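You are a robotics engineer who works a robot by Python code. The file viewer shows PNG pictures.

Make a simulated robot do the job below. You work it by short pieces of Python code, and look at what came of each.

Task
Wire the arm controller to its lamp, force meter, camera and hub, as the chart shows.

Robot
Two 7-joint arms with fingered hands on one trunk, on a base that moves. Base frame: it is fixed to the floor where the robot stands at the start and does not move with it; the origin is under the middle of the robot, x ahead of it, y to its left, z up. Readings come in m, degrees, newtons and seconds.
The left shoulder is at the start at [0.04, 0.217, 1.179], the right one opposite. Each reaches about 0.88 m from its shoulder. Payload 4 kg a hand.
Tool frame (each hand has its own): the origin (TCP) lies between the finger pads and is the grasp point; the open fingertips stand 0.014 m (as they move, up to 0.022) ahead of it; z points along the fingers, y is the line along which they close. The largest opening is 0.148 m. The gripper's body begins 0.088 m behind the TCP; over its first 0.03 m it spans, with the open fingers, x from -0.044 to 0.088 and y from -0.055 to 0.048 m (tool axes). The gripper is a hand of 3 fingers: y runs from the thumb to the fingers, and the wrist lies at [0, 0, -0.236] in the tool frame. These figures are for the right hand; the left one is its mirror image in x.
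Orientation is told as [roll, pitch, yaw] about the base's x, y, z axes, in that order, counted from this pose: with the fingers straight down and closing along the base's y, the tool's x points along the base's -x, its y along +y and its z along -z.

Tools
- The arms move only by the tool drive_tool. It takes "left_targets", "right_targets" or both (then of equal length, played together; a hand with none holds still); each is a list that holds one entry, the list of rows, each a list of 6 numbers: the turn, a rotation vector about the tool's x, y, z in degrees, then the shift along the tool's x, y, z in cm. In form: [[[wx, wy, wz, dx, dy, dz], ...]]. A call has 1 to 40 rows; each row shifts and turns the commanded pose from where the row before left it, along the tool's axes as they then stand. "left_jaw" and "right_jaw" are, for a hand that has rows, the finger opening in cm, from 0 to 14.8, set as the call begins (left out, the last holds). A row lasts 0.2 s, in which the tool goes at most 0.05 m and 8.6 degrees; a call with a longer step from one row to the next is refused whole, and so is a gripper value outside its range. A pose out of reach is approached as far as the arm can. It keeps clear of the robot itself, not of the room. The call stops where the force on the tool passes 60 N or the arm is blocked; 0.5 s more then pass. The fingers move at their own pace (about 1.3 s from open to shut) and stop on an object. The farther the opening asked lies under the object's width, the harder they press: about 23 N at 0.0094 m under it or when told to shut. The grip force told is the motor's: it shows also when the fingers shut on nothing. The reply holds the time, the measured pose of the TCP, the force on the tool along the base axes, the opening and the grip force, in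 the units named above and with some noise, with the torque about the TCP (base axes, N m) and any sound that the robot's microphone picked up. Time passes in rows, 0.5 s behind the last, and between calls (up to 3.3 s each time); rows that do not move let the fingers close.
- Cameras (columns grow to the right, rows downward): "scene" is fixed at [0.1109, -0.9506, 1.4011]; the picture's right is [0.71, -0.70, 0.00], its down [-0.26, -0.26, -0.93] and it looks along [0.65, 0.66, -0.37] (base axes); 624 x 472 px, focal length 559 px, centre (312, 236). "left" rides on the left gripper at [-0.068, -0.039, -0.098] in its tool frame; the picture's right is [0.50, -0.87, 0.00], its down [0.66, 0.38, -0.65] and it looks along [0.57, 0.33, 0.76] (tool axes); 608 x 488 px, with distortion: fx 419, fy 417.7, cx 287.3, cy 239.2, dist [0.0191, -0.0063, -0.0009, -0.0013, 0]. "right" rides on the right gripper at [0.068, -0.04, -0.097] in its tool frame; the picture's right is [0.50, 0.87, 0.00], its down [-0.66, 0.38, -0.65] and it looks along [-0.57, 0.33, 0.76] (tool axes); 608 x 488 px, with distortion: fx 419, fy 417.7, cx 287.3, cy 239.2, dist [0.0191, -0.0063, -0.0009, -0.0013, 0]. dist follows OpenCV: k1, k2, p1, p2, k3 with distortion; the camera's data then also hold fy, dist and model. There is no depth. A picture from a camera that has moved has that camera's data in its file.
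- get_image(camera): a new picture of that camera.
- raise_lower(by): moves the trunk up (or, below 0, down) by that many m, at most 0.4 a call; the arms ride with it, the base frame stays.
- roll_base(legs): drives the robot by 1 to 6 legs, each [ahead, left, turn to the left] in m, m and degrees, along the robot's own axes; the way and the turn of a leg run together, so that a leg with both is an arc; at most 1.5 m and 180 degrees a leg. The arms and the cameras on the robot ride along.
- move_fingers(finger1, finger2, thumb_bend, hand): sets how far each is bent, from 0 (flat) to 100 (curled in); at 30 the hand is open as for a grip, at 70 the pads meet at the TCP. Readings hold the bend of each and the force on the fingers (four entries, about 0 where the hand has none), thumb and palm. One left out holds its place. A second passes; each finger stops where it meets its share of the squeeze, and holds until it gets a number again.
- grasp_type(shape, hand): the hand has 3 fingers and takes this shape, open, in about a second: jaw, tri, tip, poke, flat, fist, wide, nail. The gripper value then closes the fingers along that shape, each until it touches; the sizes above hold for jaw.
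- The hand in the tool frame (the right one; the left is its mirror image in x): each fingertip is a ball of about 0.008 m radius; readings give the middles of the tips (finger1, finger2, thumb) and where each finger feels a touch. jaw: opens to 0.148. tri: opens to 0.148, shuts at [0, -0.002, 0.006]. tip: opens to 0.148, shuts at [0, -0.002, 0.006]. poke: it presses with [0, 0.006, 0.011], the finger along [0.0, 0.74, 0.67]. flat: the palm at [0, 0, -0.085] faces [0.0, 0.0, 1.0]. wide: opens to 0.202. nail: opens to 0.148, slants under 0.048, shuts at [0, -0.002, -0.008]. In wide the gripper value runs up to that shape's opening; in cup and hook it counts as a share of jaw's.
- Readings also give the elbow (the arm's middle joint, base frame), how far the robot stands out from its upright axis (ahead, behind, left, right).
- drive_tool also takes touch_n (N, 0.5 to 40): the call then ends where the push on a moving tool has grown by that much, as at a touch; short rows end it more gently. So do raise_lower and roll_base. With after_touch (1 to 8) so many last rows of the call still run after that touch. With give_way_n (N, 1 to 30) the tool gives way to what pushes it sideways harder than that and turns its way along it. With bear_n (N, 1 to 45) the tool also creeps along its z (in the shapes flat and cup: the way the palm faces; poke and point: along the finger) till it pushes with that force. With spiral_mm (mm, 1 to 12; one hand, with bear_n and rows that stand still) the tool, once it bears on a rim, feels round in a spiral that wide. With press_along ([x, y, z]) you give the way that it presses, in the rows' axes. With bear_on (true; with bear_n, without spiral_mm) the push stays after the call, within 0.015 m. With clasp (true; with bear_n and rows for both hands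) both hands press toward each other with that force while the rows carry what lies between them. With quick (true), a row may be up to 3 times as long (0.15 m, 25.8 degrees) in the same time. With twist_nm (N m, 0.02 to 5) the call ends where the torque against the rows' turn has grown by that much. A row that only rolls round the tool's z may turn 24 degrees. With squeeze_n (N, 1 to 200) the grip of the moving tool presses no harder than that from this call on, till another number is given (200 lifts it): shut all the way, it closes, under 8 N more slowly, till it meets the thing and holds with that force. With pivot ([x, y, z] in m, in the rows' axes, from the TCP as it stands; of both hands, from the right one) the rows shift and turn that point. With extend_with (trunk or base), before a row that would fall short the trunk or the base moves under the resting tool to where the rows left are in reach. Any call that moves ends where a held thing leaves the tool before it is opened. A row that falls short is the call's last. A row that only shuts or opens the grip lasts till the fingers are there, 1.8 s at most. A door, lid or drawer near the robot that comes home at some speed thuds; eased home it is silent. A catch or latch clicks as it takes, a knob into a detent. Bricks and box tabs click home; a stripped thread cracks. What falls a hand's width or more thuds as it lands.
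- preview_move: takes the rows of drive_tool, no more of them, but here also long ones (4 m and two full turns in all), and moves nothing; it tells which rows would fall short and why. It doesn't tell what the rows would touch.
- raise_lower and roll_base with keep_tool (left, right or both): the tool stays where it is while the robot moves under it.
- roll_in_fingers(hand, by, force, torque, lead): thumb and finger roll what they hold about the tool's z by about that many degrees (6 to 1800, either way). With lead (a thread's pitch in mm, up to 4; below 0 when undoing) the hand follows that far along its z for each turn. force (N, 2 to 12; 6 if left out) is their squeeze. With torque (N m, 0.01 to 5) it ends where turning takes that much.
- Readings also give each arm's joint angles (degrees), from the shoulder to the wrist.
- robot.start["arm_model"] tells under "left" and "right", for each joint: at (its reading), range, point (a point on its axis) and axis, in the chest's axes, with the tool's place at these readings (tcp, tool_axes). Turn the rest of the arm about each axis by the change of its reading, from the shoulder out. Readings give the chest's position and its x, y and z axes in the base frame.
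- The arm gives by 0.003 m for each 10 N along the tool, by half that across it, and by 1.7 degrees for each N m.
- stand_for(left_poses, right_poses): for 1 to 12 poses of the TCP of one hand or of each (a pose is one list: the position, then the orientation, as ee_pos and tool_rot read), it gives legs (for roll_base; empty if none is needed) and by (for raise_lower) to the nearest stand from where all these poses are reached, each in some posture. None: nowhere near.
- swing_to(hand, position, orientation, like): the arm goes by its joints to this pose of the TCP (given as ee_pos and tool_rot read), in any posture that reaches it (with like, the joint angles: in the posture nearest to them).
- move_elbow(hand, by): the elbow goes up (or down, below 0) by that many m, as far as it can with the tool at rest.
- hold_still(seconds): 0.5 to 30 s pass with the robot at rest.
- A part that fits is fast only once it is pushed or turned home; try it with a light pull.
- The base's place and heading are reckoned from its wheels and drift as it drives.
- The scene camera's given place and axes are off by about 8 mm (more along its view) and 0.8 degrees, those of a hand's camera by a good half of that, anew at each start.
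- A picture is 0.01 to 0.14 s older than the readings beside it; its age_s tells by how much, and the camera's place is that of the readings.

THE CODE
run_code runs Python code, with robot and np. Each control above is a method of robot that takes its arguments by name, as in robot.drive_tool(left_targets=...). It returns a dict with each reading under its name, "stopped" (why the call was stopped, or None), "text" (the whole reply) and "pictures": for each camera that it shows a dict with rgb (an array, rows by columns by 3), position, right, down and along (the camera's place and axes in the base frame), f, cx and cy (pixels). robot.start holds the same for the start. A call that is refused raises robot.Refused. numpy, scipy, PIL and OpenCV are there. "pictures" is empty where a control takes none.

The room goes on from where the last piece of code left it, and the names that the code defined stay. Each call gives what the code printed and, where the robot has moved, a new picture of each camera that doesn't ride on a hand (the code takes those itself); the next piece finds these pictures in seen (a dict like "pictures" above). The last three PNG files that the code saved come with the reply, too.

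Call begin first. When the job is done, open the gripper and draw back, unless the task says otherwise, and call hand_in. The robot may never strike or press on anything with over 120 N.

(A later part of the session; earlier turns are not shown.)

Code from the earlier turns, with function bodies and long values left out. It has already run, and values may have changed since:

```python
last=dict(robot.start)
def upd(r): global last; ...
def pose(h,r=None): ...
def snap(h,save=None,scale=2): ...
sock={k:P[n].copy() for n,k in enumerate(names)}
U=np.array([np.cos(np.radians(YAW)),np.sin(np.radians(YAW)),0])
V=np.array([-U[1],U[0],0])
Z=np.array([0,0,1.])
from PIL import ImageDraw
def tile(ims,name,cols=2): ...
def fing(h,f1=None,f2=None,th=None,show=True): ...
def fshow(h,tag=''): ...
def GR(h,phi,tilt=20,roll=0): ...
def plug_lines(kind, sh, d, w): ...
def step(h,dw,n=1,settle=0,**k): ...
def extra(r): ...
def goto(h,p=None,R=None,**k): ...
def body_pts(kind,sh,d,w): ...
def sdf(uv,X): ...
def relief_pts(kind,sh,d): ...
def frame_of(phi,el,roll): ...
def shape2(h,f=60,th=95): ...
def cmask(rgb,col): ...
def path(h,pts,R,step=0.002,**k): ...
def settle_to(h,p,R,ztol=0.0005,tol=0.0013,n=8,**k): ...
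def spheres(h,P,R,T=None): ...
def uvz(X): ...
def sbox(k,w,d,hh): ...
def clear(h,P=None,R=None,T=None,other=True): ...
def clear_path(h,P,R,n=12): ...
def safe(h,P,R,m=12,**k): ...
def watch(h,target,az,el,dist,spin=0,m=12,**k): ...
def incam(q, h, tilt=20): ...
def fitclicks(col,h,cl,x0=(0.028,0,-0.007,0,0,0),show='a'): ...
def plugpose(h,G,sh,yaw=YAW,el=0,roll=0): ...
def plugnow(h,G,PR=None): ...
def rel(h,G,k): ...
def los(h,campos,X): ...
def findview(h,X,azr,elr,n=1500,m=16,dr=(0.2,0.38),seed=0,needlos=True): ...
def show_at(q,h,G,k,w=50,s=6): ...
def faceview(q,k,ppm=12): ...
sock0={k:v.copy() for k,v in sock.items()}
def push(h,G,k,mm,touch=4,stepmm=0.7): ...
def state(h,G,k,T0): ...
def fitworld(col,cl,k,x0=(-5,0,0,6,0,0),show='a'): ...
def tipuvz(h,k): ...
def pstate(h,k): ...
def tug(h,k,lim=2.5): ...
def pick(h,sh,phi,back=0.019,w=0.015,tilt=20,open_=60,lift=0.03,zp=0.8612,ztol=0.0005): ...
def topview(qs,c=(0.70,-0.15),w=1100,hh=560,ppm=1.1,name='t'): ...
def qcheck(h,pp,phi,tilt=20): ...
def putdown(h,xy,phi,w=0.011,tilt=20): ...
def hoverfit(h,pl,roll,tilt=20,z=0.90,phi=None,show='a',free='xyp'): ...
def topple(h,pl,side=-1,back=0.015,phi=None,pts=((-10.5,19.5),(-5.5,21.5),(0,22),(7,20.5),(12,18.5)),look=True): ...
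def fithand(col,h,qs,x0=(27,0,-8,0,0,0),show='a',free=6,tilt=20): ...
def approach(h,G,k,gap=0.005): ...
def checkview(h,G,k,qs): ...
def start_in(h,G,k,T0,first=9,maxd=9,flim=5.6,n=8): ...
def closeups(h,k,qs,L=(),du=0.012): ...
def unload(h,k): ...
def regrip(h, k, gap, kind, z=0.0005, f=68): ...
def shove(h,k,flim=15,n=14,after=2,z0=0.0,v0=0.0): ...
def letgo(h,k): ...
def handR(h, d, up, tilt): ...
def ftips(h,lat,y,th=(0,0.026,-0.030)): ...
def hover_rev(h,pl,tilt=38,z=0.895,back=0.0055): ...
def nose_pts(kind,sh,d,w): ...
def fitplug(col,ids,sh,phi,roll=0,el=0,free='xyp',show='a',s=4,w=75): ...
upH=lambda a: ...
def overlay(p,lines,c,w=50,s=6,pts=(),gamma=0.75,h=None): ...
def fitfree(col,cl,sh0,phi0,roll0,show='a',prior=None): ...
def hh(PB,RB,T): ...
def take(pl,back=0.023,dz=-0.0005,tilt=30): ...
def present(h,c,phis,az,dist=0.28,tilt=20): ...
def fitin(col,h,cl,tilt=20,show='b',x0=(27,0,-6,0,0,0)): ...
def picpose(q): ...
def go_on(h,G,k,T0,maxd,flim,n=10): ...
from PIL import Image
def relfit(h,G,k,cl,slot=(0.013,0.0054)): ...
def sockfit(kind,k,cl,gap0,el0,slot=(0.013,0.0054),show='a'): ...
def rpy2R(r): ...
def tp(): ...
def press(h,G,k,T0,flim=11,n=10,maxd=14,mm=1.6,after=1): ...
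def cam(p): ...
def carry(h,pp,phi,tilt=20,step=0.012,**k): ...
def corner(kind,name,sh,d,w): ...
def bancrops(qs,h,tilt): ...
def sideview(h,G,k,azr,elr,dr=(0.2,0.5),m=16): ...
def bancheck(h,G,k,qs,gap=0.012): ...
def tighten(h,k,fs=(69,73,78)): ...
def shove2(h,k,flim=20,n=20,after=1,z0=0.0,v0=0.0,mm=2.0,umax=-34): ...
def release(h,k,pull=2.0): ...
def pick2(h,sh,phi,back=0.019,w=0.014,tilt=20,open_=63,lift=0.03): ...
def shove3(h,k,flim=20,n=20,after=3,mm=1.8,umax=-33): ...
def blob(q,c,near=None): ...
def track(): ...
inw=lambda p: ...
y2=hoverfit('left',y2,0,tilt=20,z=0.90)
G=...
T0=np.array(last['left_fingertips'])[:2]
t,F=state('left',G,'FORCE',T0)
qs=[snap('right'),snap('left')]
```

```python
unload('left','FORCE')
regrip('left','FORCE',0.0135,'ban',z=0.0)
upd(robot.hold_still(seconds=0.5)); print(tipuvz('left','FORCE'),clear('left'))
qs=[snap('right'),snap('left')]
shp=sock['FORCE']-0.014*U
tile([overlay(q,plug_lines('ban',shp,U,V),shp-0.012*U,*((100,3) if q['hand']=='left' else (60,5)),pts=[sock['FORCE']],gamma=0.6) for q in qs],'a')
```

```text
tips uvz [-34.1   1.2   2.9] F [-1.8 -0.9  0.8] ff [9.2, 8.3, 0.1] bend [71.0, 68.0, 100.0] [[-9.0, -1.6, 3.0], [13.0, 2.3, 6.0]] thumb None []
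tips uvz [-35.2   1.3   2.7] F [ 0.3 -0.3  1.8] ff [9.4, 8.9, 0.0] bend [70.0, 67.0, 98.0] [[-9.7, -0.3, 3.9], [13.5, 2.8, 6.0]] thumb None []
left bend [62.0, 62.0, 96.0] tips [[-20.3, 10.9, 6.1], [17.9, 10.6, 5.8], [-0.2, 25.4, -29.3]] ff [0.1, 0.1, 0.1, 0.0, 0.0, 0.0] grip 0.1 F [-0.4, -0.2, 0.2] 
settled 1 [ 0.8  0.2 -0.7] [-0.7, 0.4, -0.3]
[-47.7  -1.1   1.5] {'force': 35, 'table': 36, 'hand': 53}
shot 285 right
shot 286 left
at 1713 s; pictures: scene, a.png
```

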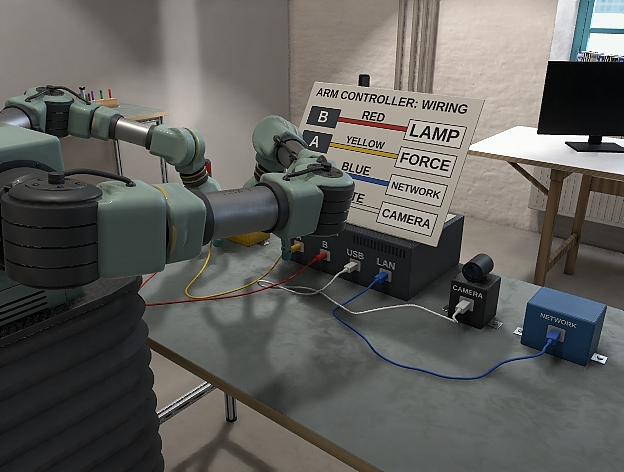

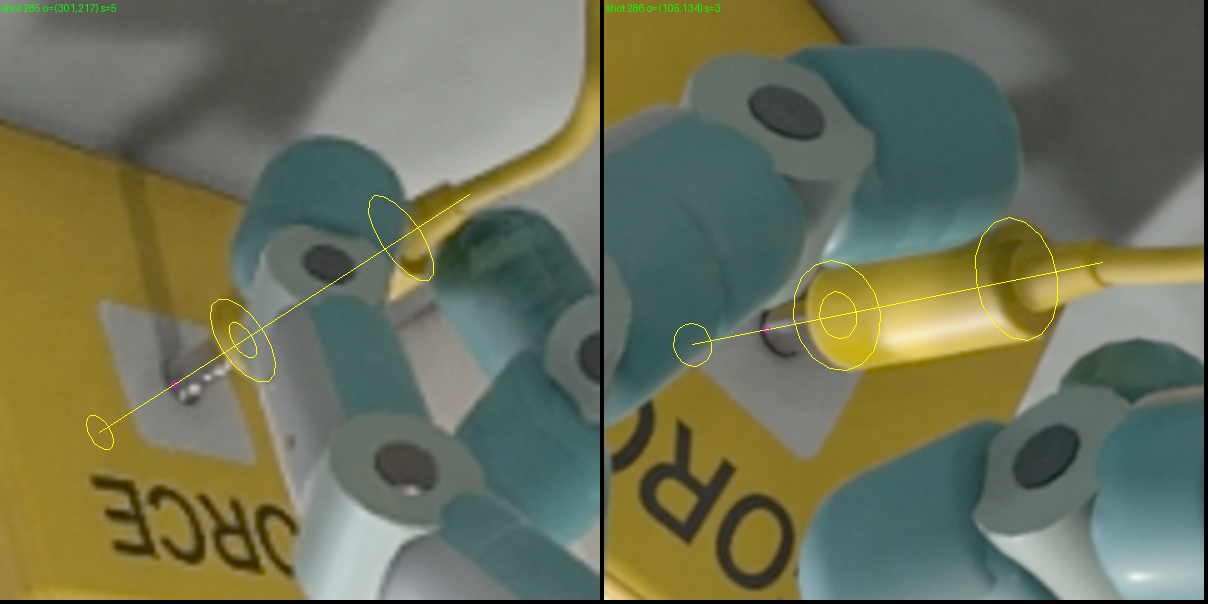

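```python
step('left',0.0008*V+0.0005*Z-0.0007*U,n=1)
tighten('left','FORCE',fs=(69,73,78))
sn=shove3('left','FORCE',flim=18,n=24,after=3,mm=2.0,umax=-33)
qs=[snap('right'),snap('left')]
tile([overlay(q,plug_lines('ban',sock['FORCE'],U,V),sock['FORCE']-0.012*U,*((100,3) if q['hand']=='left' else (60,5)),gamma=0.6) for q in qs],'a'); print(clear('left'))
```

```text
tips uvz [-53.9   2.   -0.4] F [ 1.8 -0.9  0.1] ff [3.8, 3.1, 0.1] bend [69.0, 69.0, 99.0] [[-8.5, 5.0, 5.1], [9.4, 4.5, 6.1]] thumb None []
tips uvz [-51.9   2.4   1. ] F [ 0.6 -0.5  0.1] ff [4.1, 3.2, 0.0] bend [69.0, 69.0, 98.0] [[-8.5, 5.0, 5.1], [8.5, 5.3, 5.4]] thumb None []
tips uvz [-52.8   1.8  -1.9] F [ 1.5 -0.8 -0.1] ff [9.6, 8.6, 0.0] bend [70.0, 70.0, 99.0] [[-8.2, 3.7, 5.2], [8.0, 4.3, 5.7]] thumb None []
tips uvz [-52.3   1.9  -1.6] F [-0.5 -0.1 -0. ] ff [9.9, 8.7, 0.0] bend [70.0, 70.0, 99.0] [[-8.2, 3.7, 5.2], [8.0, 4.3, 5.7]] thumb None []
tips uvz [-53.4   1.1  -0.1] F [ 3.7 -0.3  0.3] ff [7.4, 6.4, 0.0] bend [71.0, 71.0, 97.0] [[-8.9, 2.3, 3.6], [7.9, 0.6, 3.2]] thumb None []
tips uvz [-53.1   1.4  -0.3] F [ 1.  -0.5  0.2] ff [7.4, 6.7, 0.1] bend [71.0, 71.0, 99.0] [[-8.3, -0.2, 4.1], [7.8, -0.7, 4.2]] thumb None []
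tips uvz [-52.8   3.4   1.5] F [-0.3 -0.4 -0.3] ff [7.5, 6.6, 0.0] bend [71.0, 71.0, 98.0] [[-8.2, 0.5, 2.5], [9.5, -0.3, 2.8]] thumb None []
tips uvz [-52.8   3.4   1.6] F [-0.4 -0.1  0.6] ff [7.6, 6.7, 0.0] bend [71.0, 71.0, 99.0] [[-8.2, 0.5, 2.5], [9.5, -0.3, 2.8]] thumb None []
tips uvz [-53.1   3.5   0.7] F [-2.2 -0.3 -0.6] ff [7.9, 6.9, 0.0] bend [72.0, 71.0, 97.0] [[-7.4, -2.0, 3.0], [8.7, -2.0, 2.7]] thumb None []
tips uvz [-52.    2.3   0.3] F [-3.5 -0.4 -0.5] ff [8.1, 7.2, 0.0] bend [72.0, 72.0, 99.0] [[-7.4, -2.0, 3.0], [8.7, -2.0, 2.7]] thumb None []
tips uvz [-51.7   2.6   1.6] F [-5.3 -0.5  0.1] ff [8.5, 7.4, 0.0] bend [72.0, 72.0, 98.0] [[-8.6, -3.3, 0.9], [9.1, -2.9, 2.2]] thumb None []
tips uvz [-50.2   1.5  -0.4] F [-7.  -1.2 -0. ] ff [8.9, 7.8, 0.0] bend [72.0, 72.0, 99.0] [[-7.9, -3.3, 2.0], [9.3, -4.0, 1.2]] thumb None []
tips uvz [-51.5   0.8   0.6] F [-7.7 -0.9  0.1] ff [9.0, 7.9, 0.1] bend [72.0, 72.0, 98.0] [[-8.5, -4.3, 1.5], [9.0, -4.8, 1.7]] thumb None []
tips uvz [-50.1   1.4  -1.2] F [-8.7 -0.6  0.2] ff [9.1, 8.3, 0.1] bend [72.0, 72.0, 98.0] [[-8.5, -4.3, 1.5], [9.0, -4.8, 1.7]] thumb None []
tips uvz [-50.3   2.5   0.5] F [-9.9 -0.9  0.2] ff [9.3, 8.6, 0.0] bend [73.0, 73.0, 99.0] [[-8.4, -6.2, 1.6], [9.6, -6.0, 1.2]] thumb None []
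tips uvz [-48.8  -0.4  -0.3] F [-11.1   0.3   0.1] ff [9.4, 9.1, 0.0] bend [73.0, 73.0, 97.0] [[-9.0, -7.7, 1.1], [9.0, -6.8, 1.1]] thumb None []
tips uvz [-44.4  -0.4  -0.2] F [-8.  -0.4  0.1] ff [9.7, 8.9, 0.1] bend [73.0, 73.0, 98.0] [[-9.0, -7.7, 1.1], [9.0, -6.8, 1.1]] thumb None []
tips uvz [-44.5   0.4  -0.2] F [-9.2  0.1 -0.3] ff [9.6, 9.1, 0.0] bend [73.0, 73.0, 97.0] [[-9.0, -7.7, 1.1], [9.0, -6.8, 1.1]] thumb None []
tips uvz [-41.3  -0.8  -0.6] F [-8.9 -0.2  0.1] ff [9.6, 9.2, 0.0] bend [73.0, 73.0, 99.0] [[-9.0, -7.7, 1.1], [9.0, -6.8, 1.1]] thumb None []
tips uvz [-39.8   0.2   0.4] F [-8.8 -0.1  0.5] ff [9.5, 9.0, 0.0] bend [73.0, 73.0, 98.0] [[-9.0, -7.7, 1.1], [9.0, -6.8, 1.1]] thumb None ['heard: snap']
tips uvz [-39.3   0.2   0.6] F [-9.2 -0.5 -0.2] ff [9.6, 9.0, 0.0] bend [73.0, 73.0, 98.0] [[-9.0, -7.7, 1.1], [9.0, -6.8, 1.1]] thumb None []
tips uvz [-37.1   0.7   0.2] F [-12.2  -0.5  -0.2] ff [10.2, 9.5, 0.0] bend [73.0, 73.0, 99.0] [[-7.8, -8.1, 1.1], [9.1, -7.7, 0.4]] thumb None []
tips uvz [-37.1  -0.5   1. ] F [-12.9   0.1   0.2] ff [10.0, 10.5, 0.0] bend [73.0, 73.0, 97.0] [[-7.8, -8.1, 1.1], [9.0, -7.9, 0.2]] thumb None []
snapped 11
shot 287 right
shot 288 left
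{'force': 8, 'table': 35, 'hand': 48}
at 1747 s; pictures: scene, a.png
```

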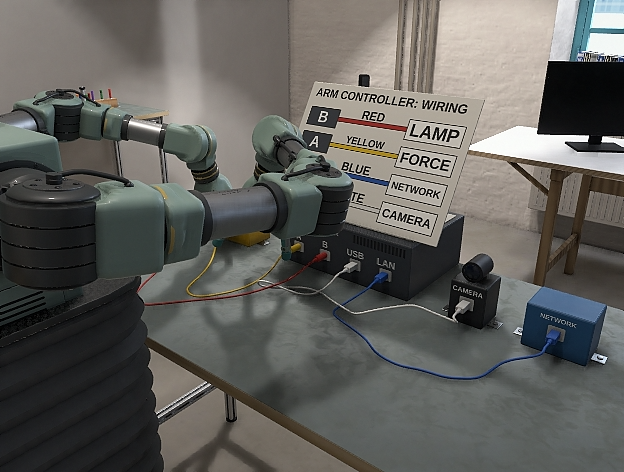

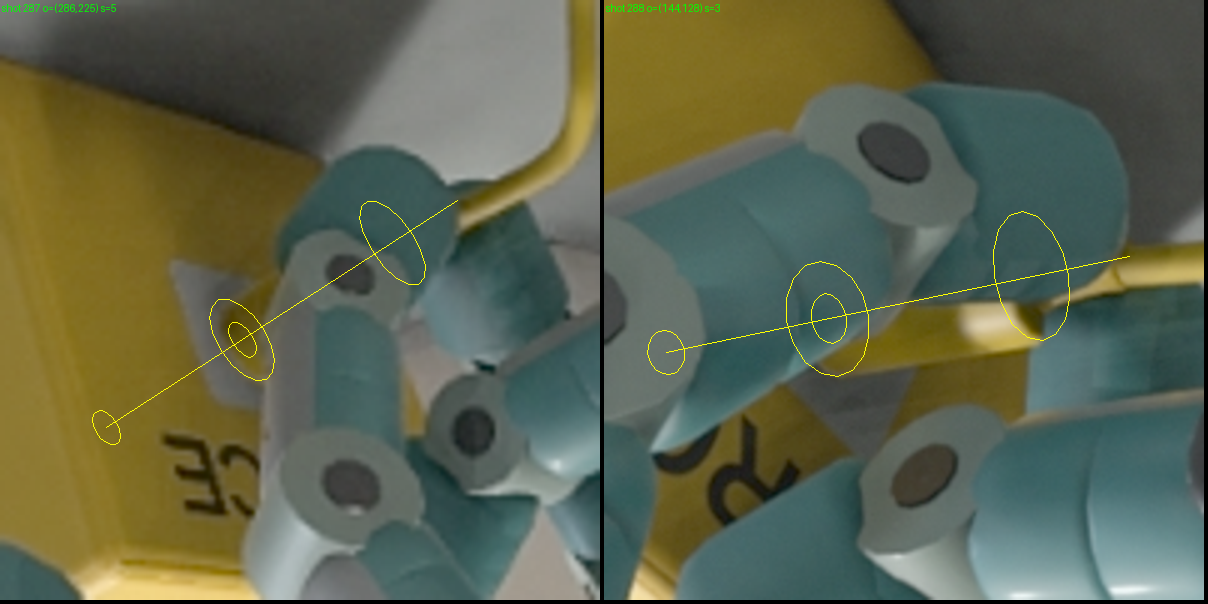

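```python
sn=shove3('left','FORCE',flim=15.5,n=3,after=2,mm=1.5)
release('left','FORCE'); upd(robot.hold_still(seconds=0.5))
qs=[snap('right'),snap('left')]
tile([overlay(q,[],sock['FORCE']-0.012*U,*((75,4) if q['hand']=='left' else (37,8)),gamma=0.6) for q in qs],'a')
safe('left',np.array([0.72,0.16,1.06]),GR('left',-40,12)); safe('left',np.array([0.66,0.22,1.09]),rpy2R([0,0,135]))
upd(robot.grasp_type(shape='jaw',hand='left')); print(last['left_joint angles'])
```

```text
tips uvz [-37.1  -0.5   1. ] F [-12.6   0.2   0.6] ff [9.9, 10.5, 0.1] bend [73.0, 73.0, 99.0] [[-7.8, -8.1, 1.1], [9.0, -7.9, 0.2]] thumb None []
tips uvz [-36.1  -0.5   2.3] F [-14.    0.3   0.3] ff [10.5, 11.1, 0.1] bend [73.0, 73.0, 98.0] [[-7.7, -7.7, 0.7], [9.2, -8.8, -0.2]] thumb None []
tips uvz [-35.9   0.6   0.5] F [-15.2   0.1   0.3] ff [11.5, 11.9, 0.0] bend [73.0, 73.0, 99.0] [[-8.4, -9.5, 0.1], [9.2, -8.8, -0.2]] thumb None []
tips uvz [-35.6   0.8  -0.9] F [-16.2  -0.    0.5] ff [12.3, 12.4, 0.1] bend [74.0, 73.0, 98.0] [[-8.4, -9.5, 0.1], [8.8, -10.2, 0.0]] thumb None []
snapped None
tips uvz [-35.5  -0.8   0.3] F [-11.3   0.5  -0. ] ff [11.2, 11.1, 0.0] bend [73.0, 73.0, 97.0] [[-8.4, -9.5, 0.1], [8.8, -10.2, 0.0]] thumb None []
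tips uvz [-36.7   1.1  -0.1] F [-9.7 -0.1  0.1] ff [10.6, 10.6, 0.0] bend [73.0, 73.0, 99.0] [[-7.2, -7.9, 0.6], [9.3, -8.8, 0.4]] thumb None []
tips uvz [-36.4   0.7   1.2] F [-7.1  0.6  0.3] ff [10.0, 10.3, 0.0] bend [73.0, 73.0, 98.0] [[-8.1, -6.0, 0.3], [9.7, -7.3, 0.6]] thumb None []
tips uvz [-35.7   2.1   0.4] F [-4.8  0.2 -0.1] ff [9.6, 9.5, 0.0] bend [72.0, 72.0, 97.0] [[-6.8, -5.0, 2.2], [9.0, -6.1, 0.6]] thumb None []
tips uvz [-37.6  -0.2   1.2] F [-3.  -0.8  0.1] ff [9.5, 8.5, 0.0] bend [72.0, 72.0, 97.0] [[-7.8, -4.5, 2.2], [8.2, -4.0, 1.4]] thumb None []
tips uvz [-36.7   0.7   1.5] F [ 0.3 -0.3  0.9] ff [9.1, 9.2, 0.0] bend [72.0, 72.0, 99.0] [[-7.9, -3.0, 2.9], [8.3, -1.8, 1.6]] thumb None []
tips uvz [-36.9  -0.7   0.8] F [ 2.1 -0.4 -0.3] ff [8.4, 8.1, 0.1] bend [71.0, 71.0, 97.0] [[-7.9, 0.1, 3.1], [8.2, -0.8, 3.3]] thumb None []
left bend [61.0, 61.0, 96.0] tips [[-21.0, 12.1, 5.9], [21.8, 11.9, 5.5], [0.4, 25.3, -28.8]] ff [0.1, 0.2, 0.0, 0.1, 0.0, 0.0] grip 0.1 F [-0.3, -0.2, 0.2] 
left at [0.8074 0.0975 0.9592] [19.8, 0.2, -84.0] err mm [-1.9  1.4 -0.3] deg 0.0 F [0.7, 0.2, 0.7] stop None
shot 289 right
shot 290 left
left at [0.7203 0.1608 1.0606] [12.3, -0.2, -130.2] err mm [0.3 0.8 0.6] deg 0.41 F [-0.1, -0.1, -0.6] stop None
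left at [0.6583 0.219  1.0906] [0.3, -0.2, 135.0] err mm [-1.7 -1.   0.6] deg 0.36 F [-0.6, 0.3, -0.8] stop None
[107.4, 56.1, -86.9, 98.8, 152.5, -134.2, -46.7]
at 1774 s; pictures: scene, a.png
```

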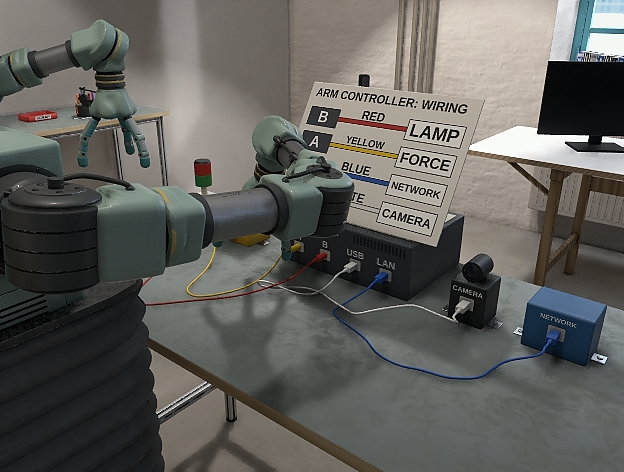

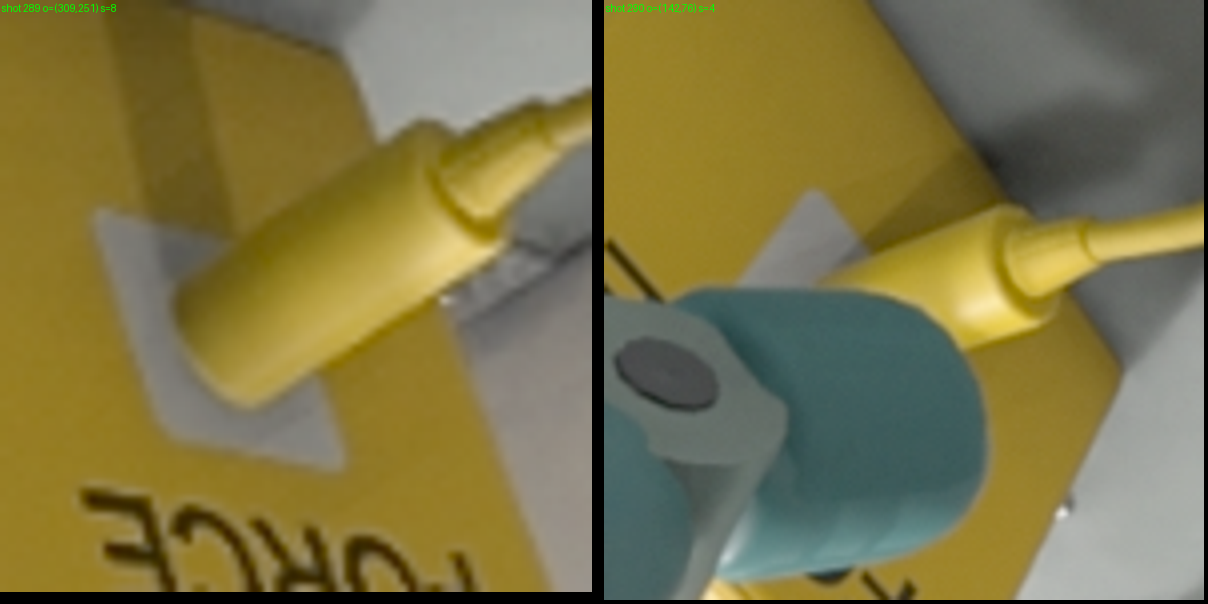

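```python
P,Rc=pose('right'); safe('right',P+[-0.02,0,0.09],Rc,step=0.015)
ims=[]
def inspect_(h,ks,azr,elr,dr):
    Xc=np.mean([sock[k] for k in ks],0)-0.01*U
    P,Rv=findview(h,Xc,azr,elr,dr=dr,m=35); safe(h,P,Rv,settle=1,m=25); upd(robot.hold_still(seconds=0.5)); q=snap(h)
    for k in ks:
        dist=np.linalg.norm(cam(q)['position']-sock[k]); w=int(419*0.032/dist); s=max(3,int(round(200/w)))
        im=overlay(q,[],sock[k]-0.012*U,w,s,gamma=0.6).rotate(180).resize((400,400),Image.LANCZOS); ImageDraw.Draw(im).text((5,5),k,fill=(255,255,0)); ims.append(im)
    return q
safe('right',np.array([0.76,-0.28,1.08]),rpy2R([0,0,45]))
qA=inspect_('right',['A','B'],(75,92),(-50,-35),(0.28,0.4))
qB=inspect_('right',['USB','LAN'],(75,92),(-50,-35),(0.28,0.4))
qC=inspect_('right',['CAM','NET'],(70,92),(-60,-42),(0.30,0.45))
tile(ims,'a',3)
```

```text
right at [ 0.7793 -0.0706  1.0372] [19.9, -6.6, 16.0] err mm [1.5 0.7 1.4] deg 0.1 F [1.1, 0.6, 0.1] stop None
right at [ 0.7584 -0.2827  1.078 ] [0.4, 0.1, 44.8] err mm [-1.6 -2.7 -2. ] deg 0.46 F [-0.3, 0.3, 0.3] stop None
view 0.296 76 -42 {'chart': 44, 'ctl': 53, 'table': 149} [  87.   26.  -66.   59.  146. -122.  -67.]
right at [ 0.8325 -0.2293  1.0468] [23.3, -19.1, 58.7] err mm [1.2 2.  0.4] deg 0.2 F [0.7, 0.5, 0.2] stop None
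shot 291 right
view 0.296 76 -42 {'chart': 44, 'ctl': 61, 'lens': 67} [  88.   36.  -65.   46.  155. -138.  -76.]
right at [ 0.8467 -0.3853  1.0469] [23.3, -19.1, 58.6] err mm [-1.1  0.5  0.3] deg 0.14 F [-0.1, 0.2, 0.1] stop None
shot 292 right
view 0.305 75 -60 {'net': 121, 'lens': 127, 'cam': 135} [  90.   53.  -65.   51.  103. -113. -143.]
right at [ 0.8975 -0.6771  1.0467] [-16.6, 7.4, 88.9] err mm [ 1.6 -0.6 -0.5] deg 0.16 F [-1.1, -0.3, -0.1] stop None
shot 293 right
at 1787 s; pictures: scene, a.png
```

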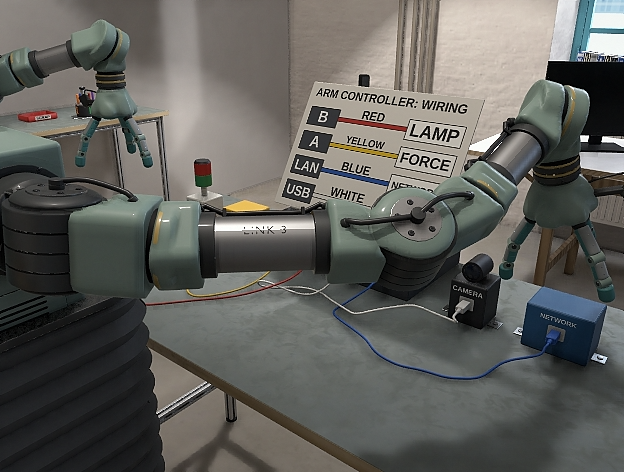

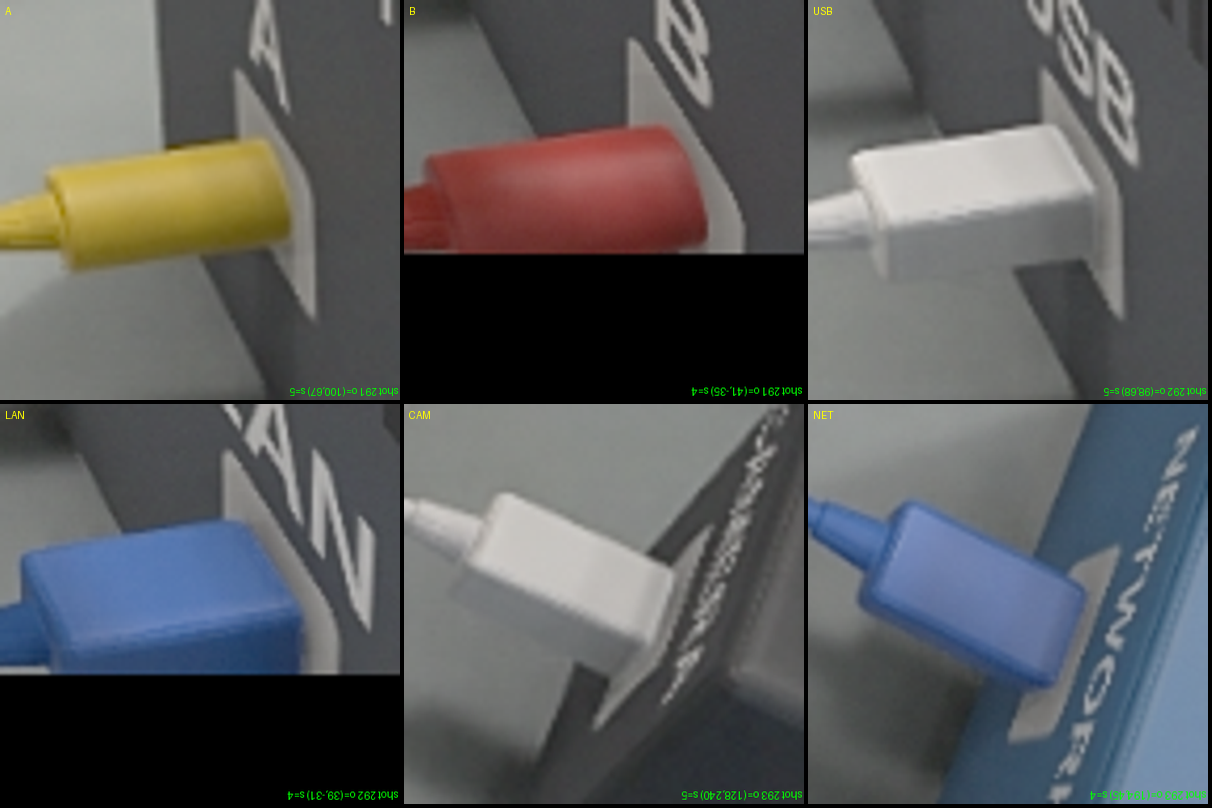

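```python
safe('right',np.array([0.78,-0.62,1.12]),rpy2R([0,0,50]))
safe('right',np.array([0.70,-0.52,1.14]),rpy2R([-5,5,30])); print(last['right_joint angles'])
watch('left',[0.86,0.17,0.89],-30,-42,0.42,m=30); upd(robot.hold_still(seconds=0.5)); ql=snap('left')
safe('left',np.array([0.64,0.22,1.13]),rpy2R([0,0,135]))
upd(robot.hold_still(seconds=3)); qr=snap('right'); qsn=snap('scene')
Image.fromarray(ql['rgb']).rotate(180).resize((1216,976),Image.LANCZOS).save('a.png')
Image.fromarray(qsn['rgb'][60:440,130:624]).resize((1482,1140),Image.LANCZOS).save('b.png')
print(last['left_opening'],last['right_opening'],clear('left'),clear('right'))
```

```text
right at [ 0.7791 -0.6198  1.121 ] [0.3, -0.1, 50.1] err mm [-0.9  0.2  1. ] deg 0.33 F [-0.2, -1.5, -0.4] stop None
right at [ 0.6985 -0.5211  1.1392] [-5.1, 5.0, 30.0] err mm [-1.5 -1.1 -0.8] deg 0.1 F [0.1, -0.2, -0.3] stop None
[131.1, 59.5, -111.2, 98.9, 159.9, -137.3, -25.2]
left at [0.6682 0.2816 1.0857] [3.5, 6.6, -179.5] err mm [0.2 0.3 1.5] deg 0.54 F [0.3, -0.8, -0.5] stop None
shot 294 left
left at [0.6382 0.2205 1.1292] [0.2, -0.1, 135.1] err mm [-1.8  0.5 -0.8] deg 0.25 F [-0.5, 0.2, 0.0] stop None
shot 295 right
shot 296 scene
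0.1473 0.1481 {'post': 194, 'lamp': 238, 'table': 261} {'lens': 251, 'chart': 262, 'table': 262}
at 1800 s; pictures: scene, a.png, b.png
```

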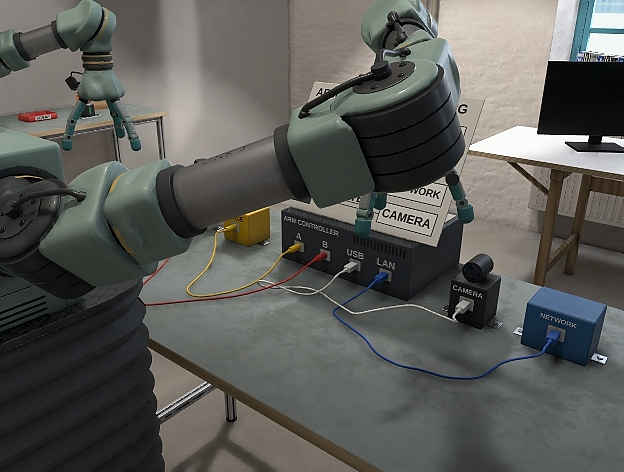

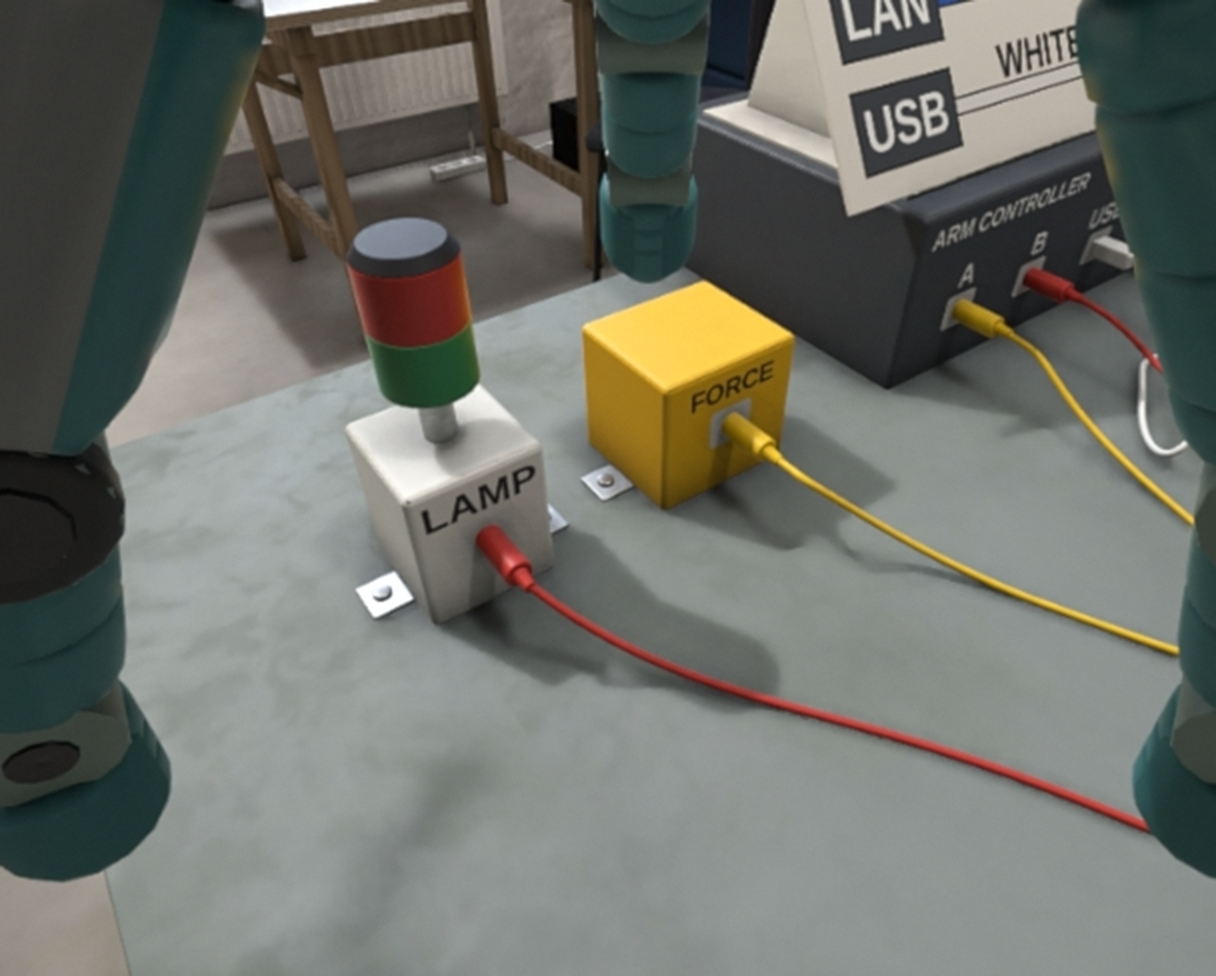

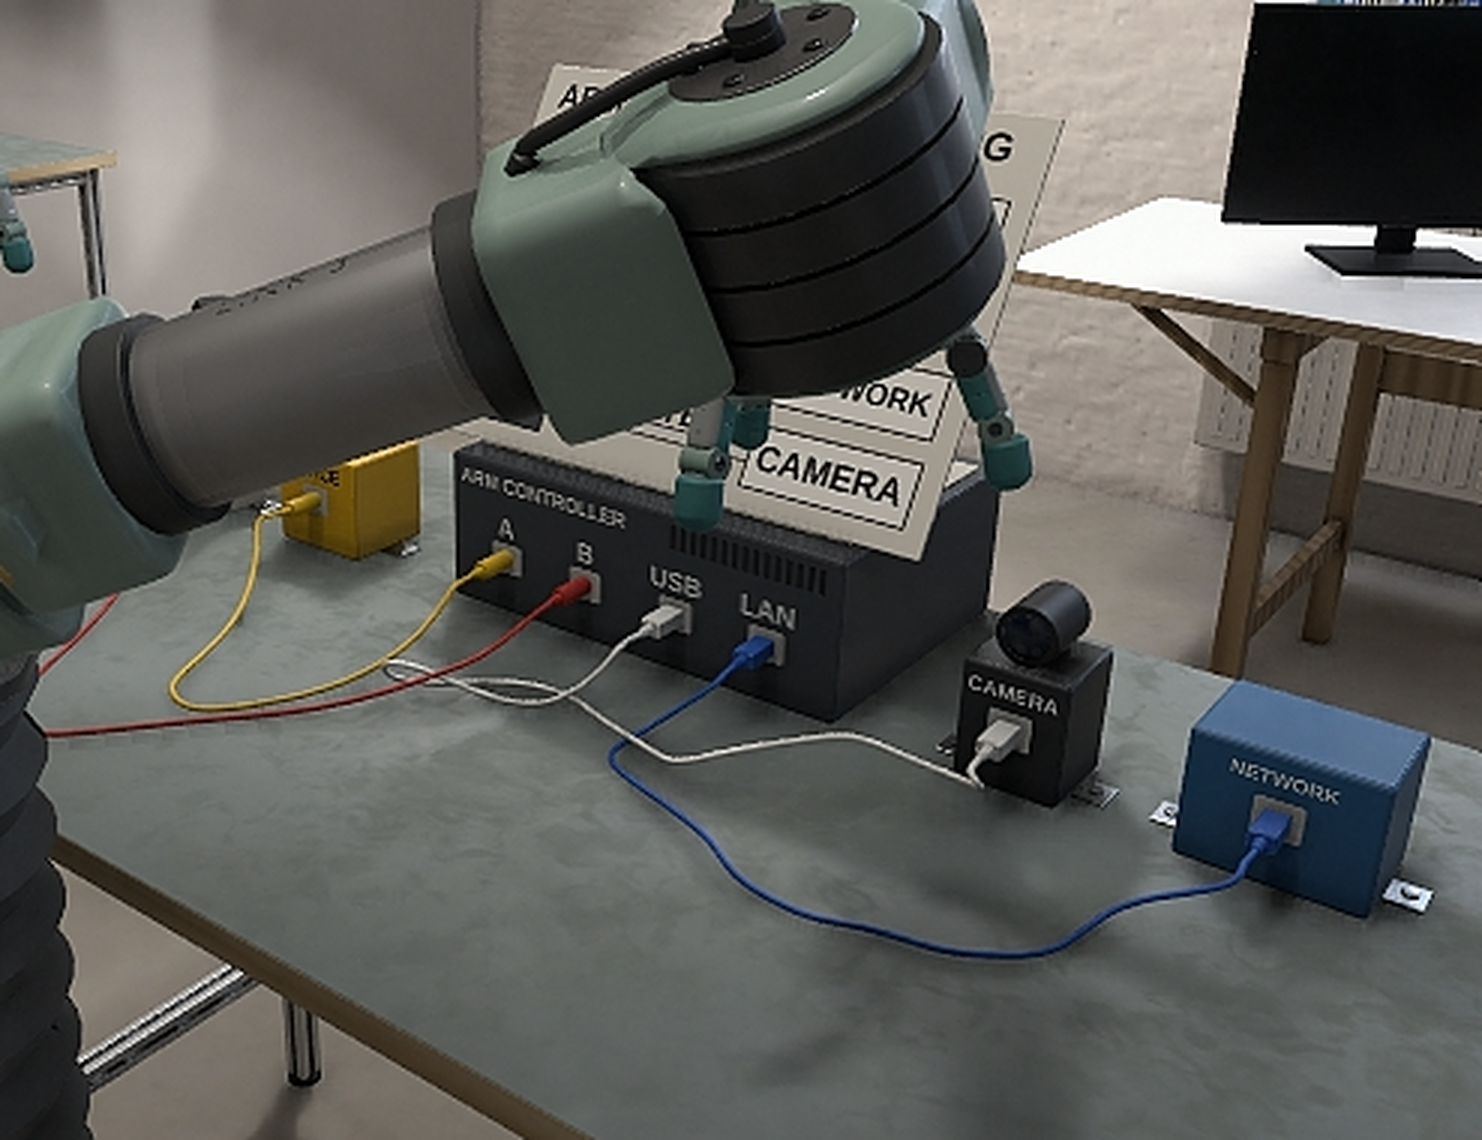

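Request:
hand_in()

```text
Handed in.
```

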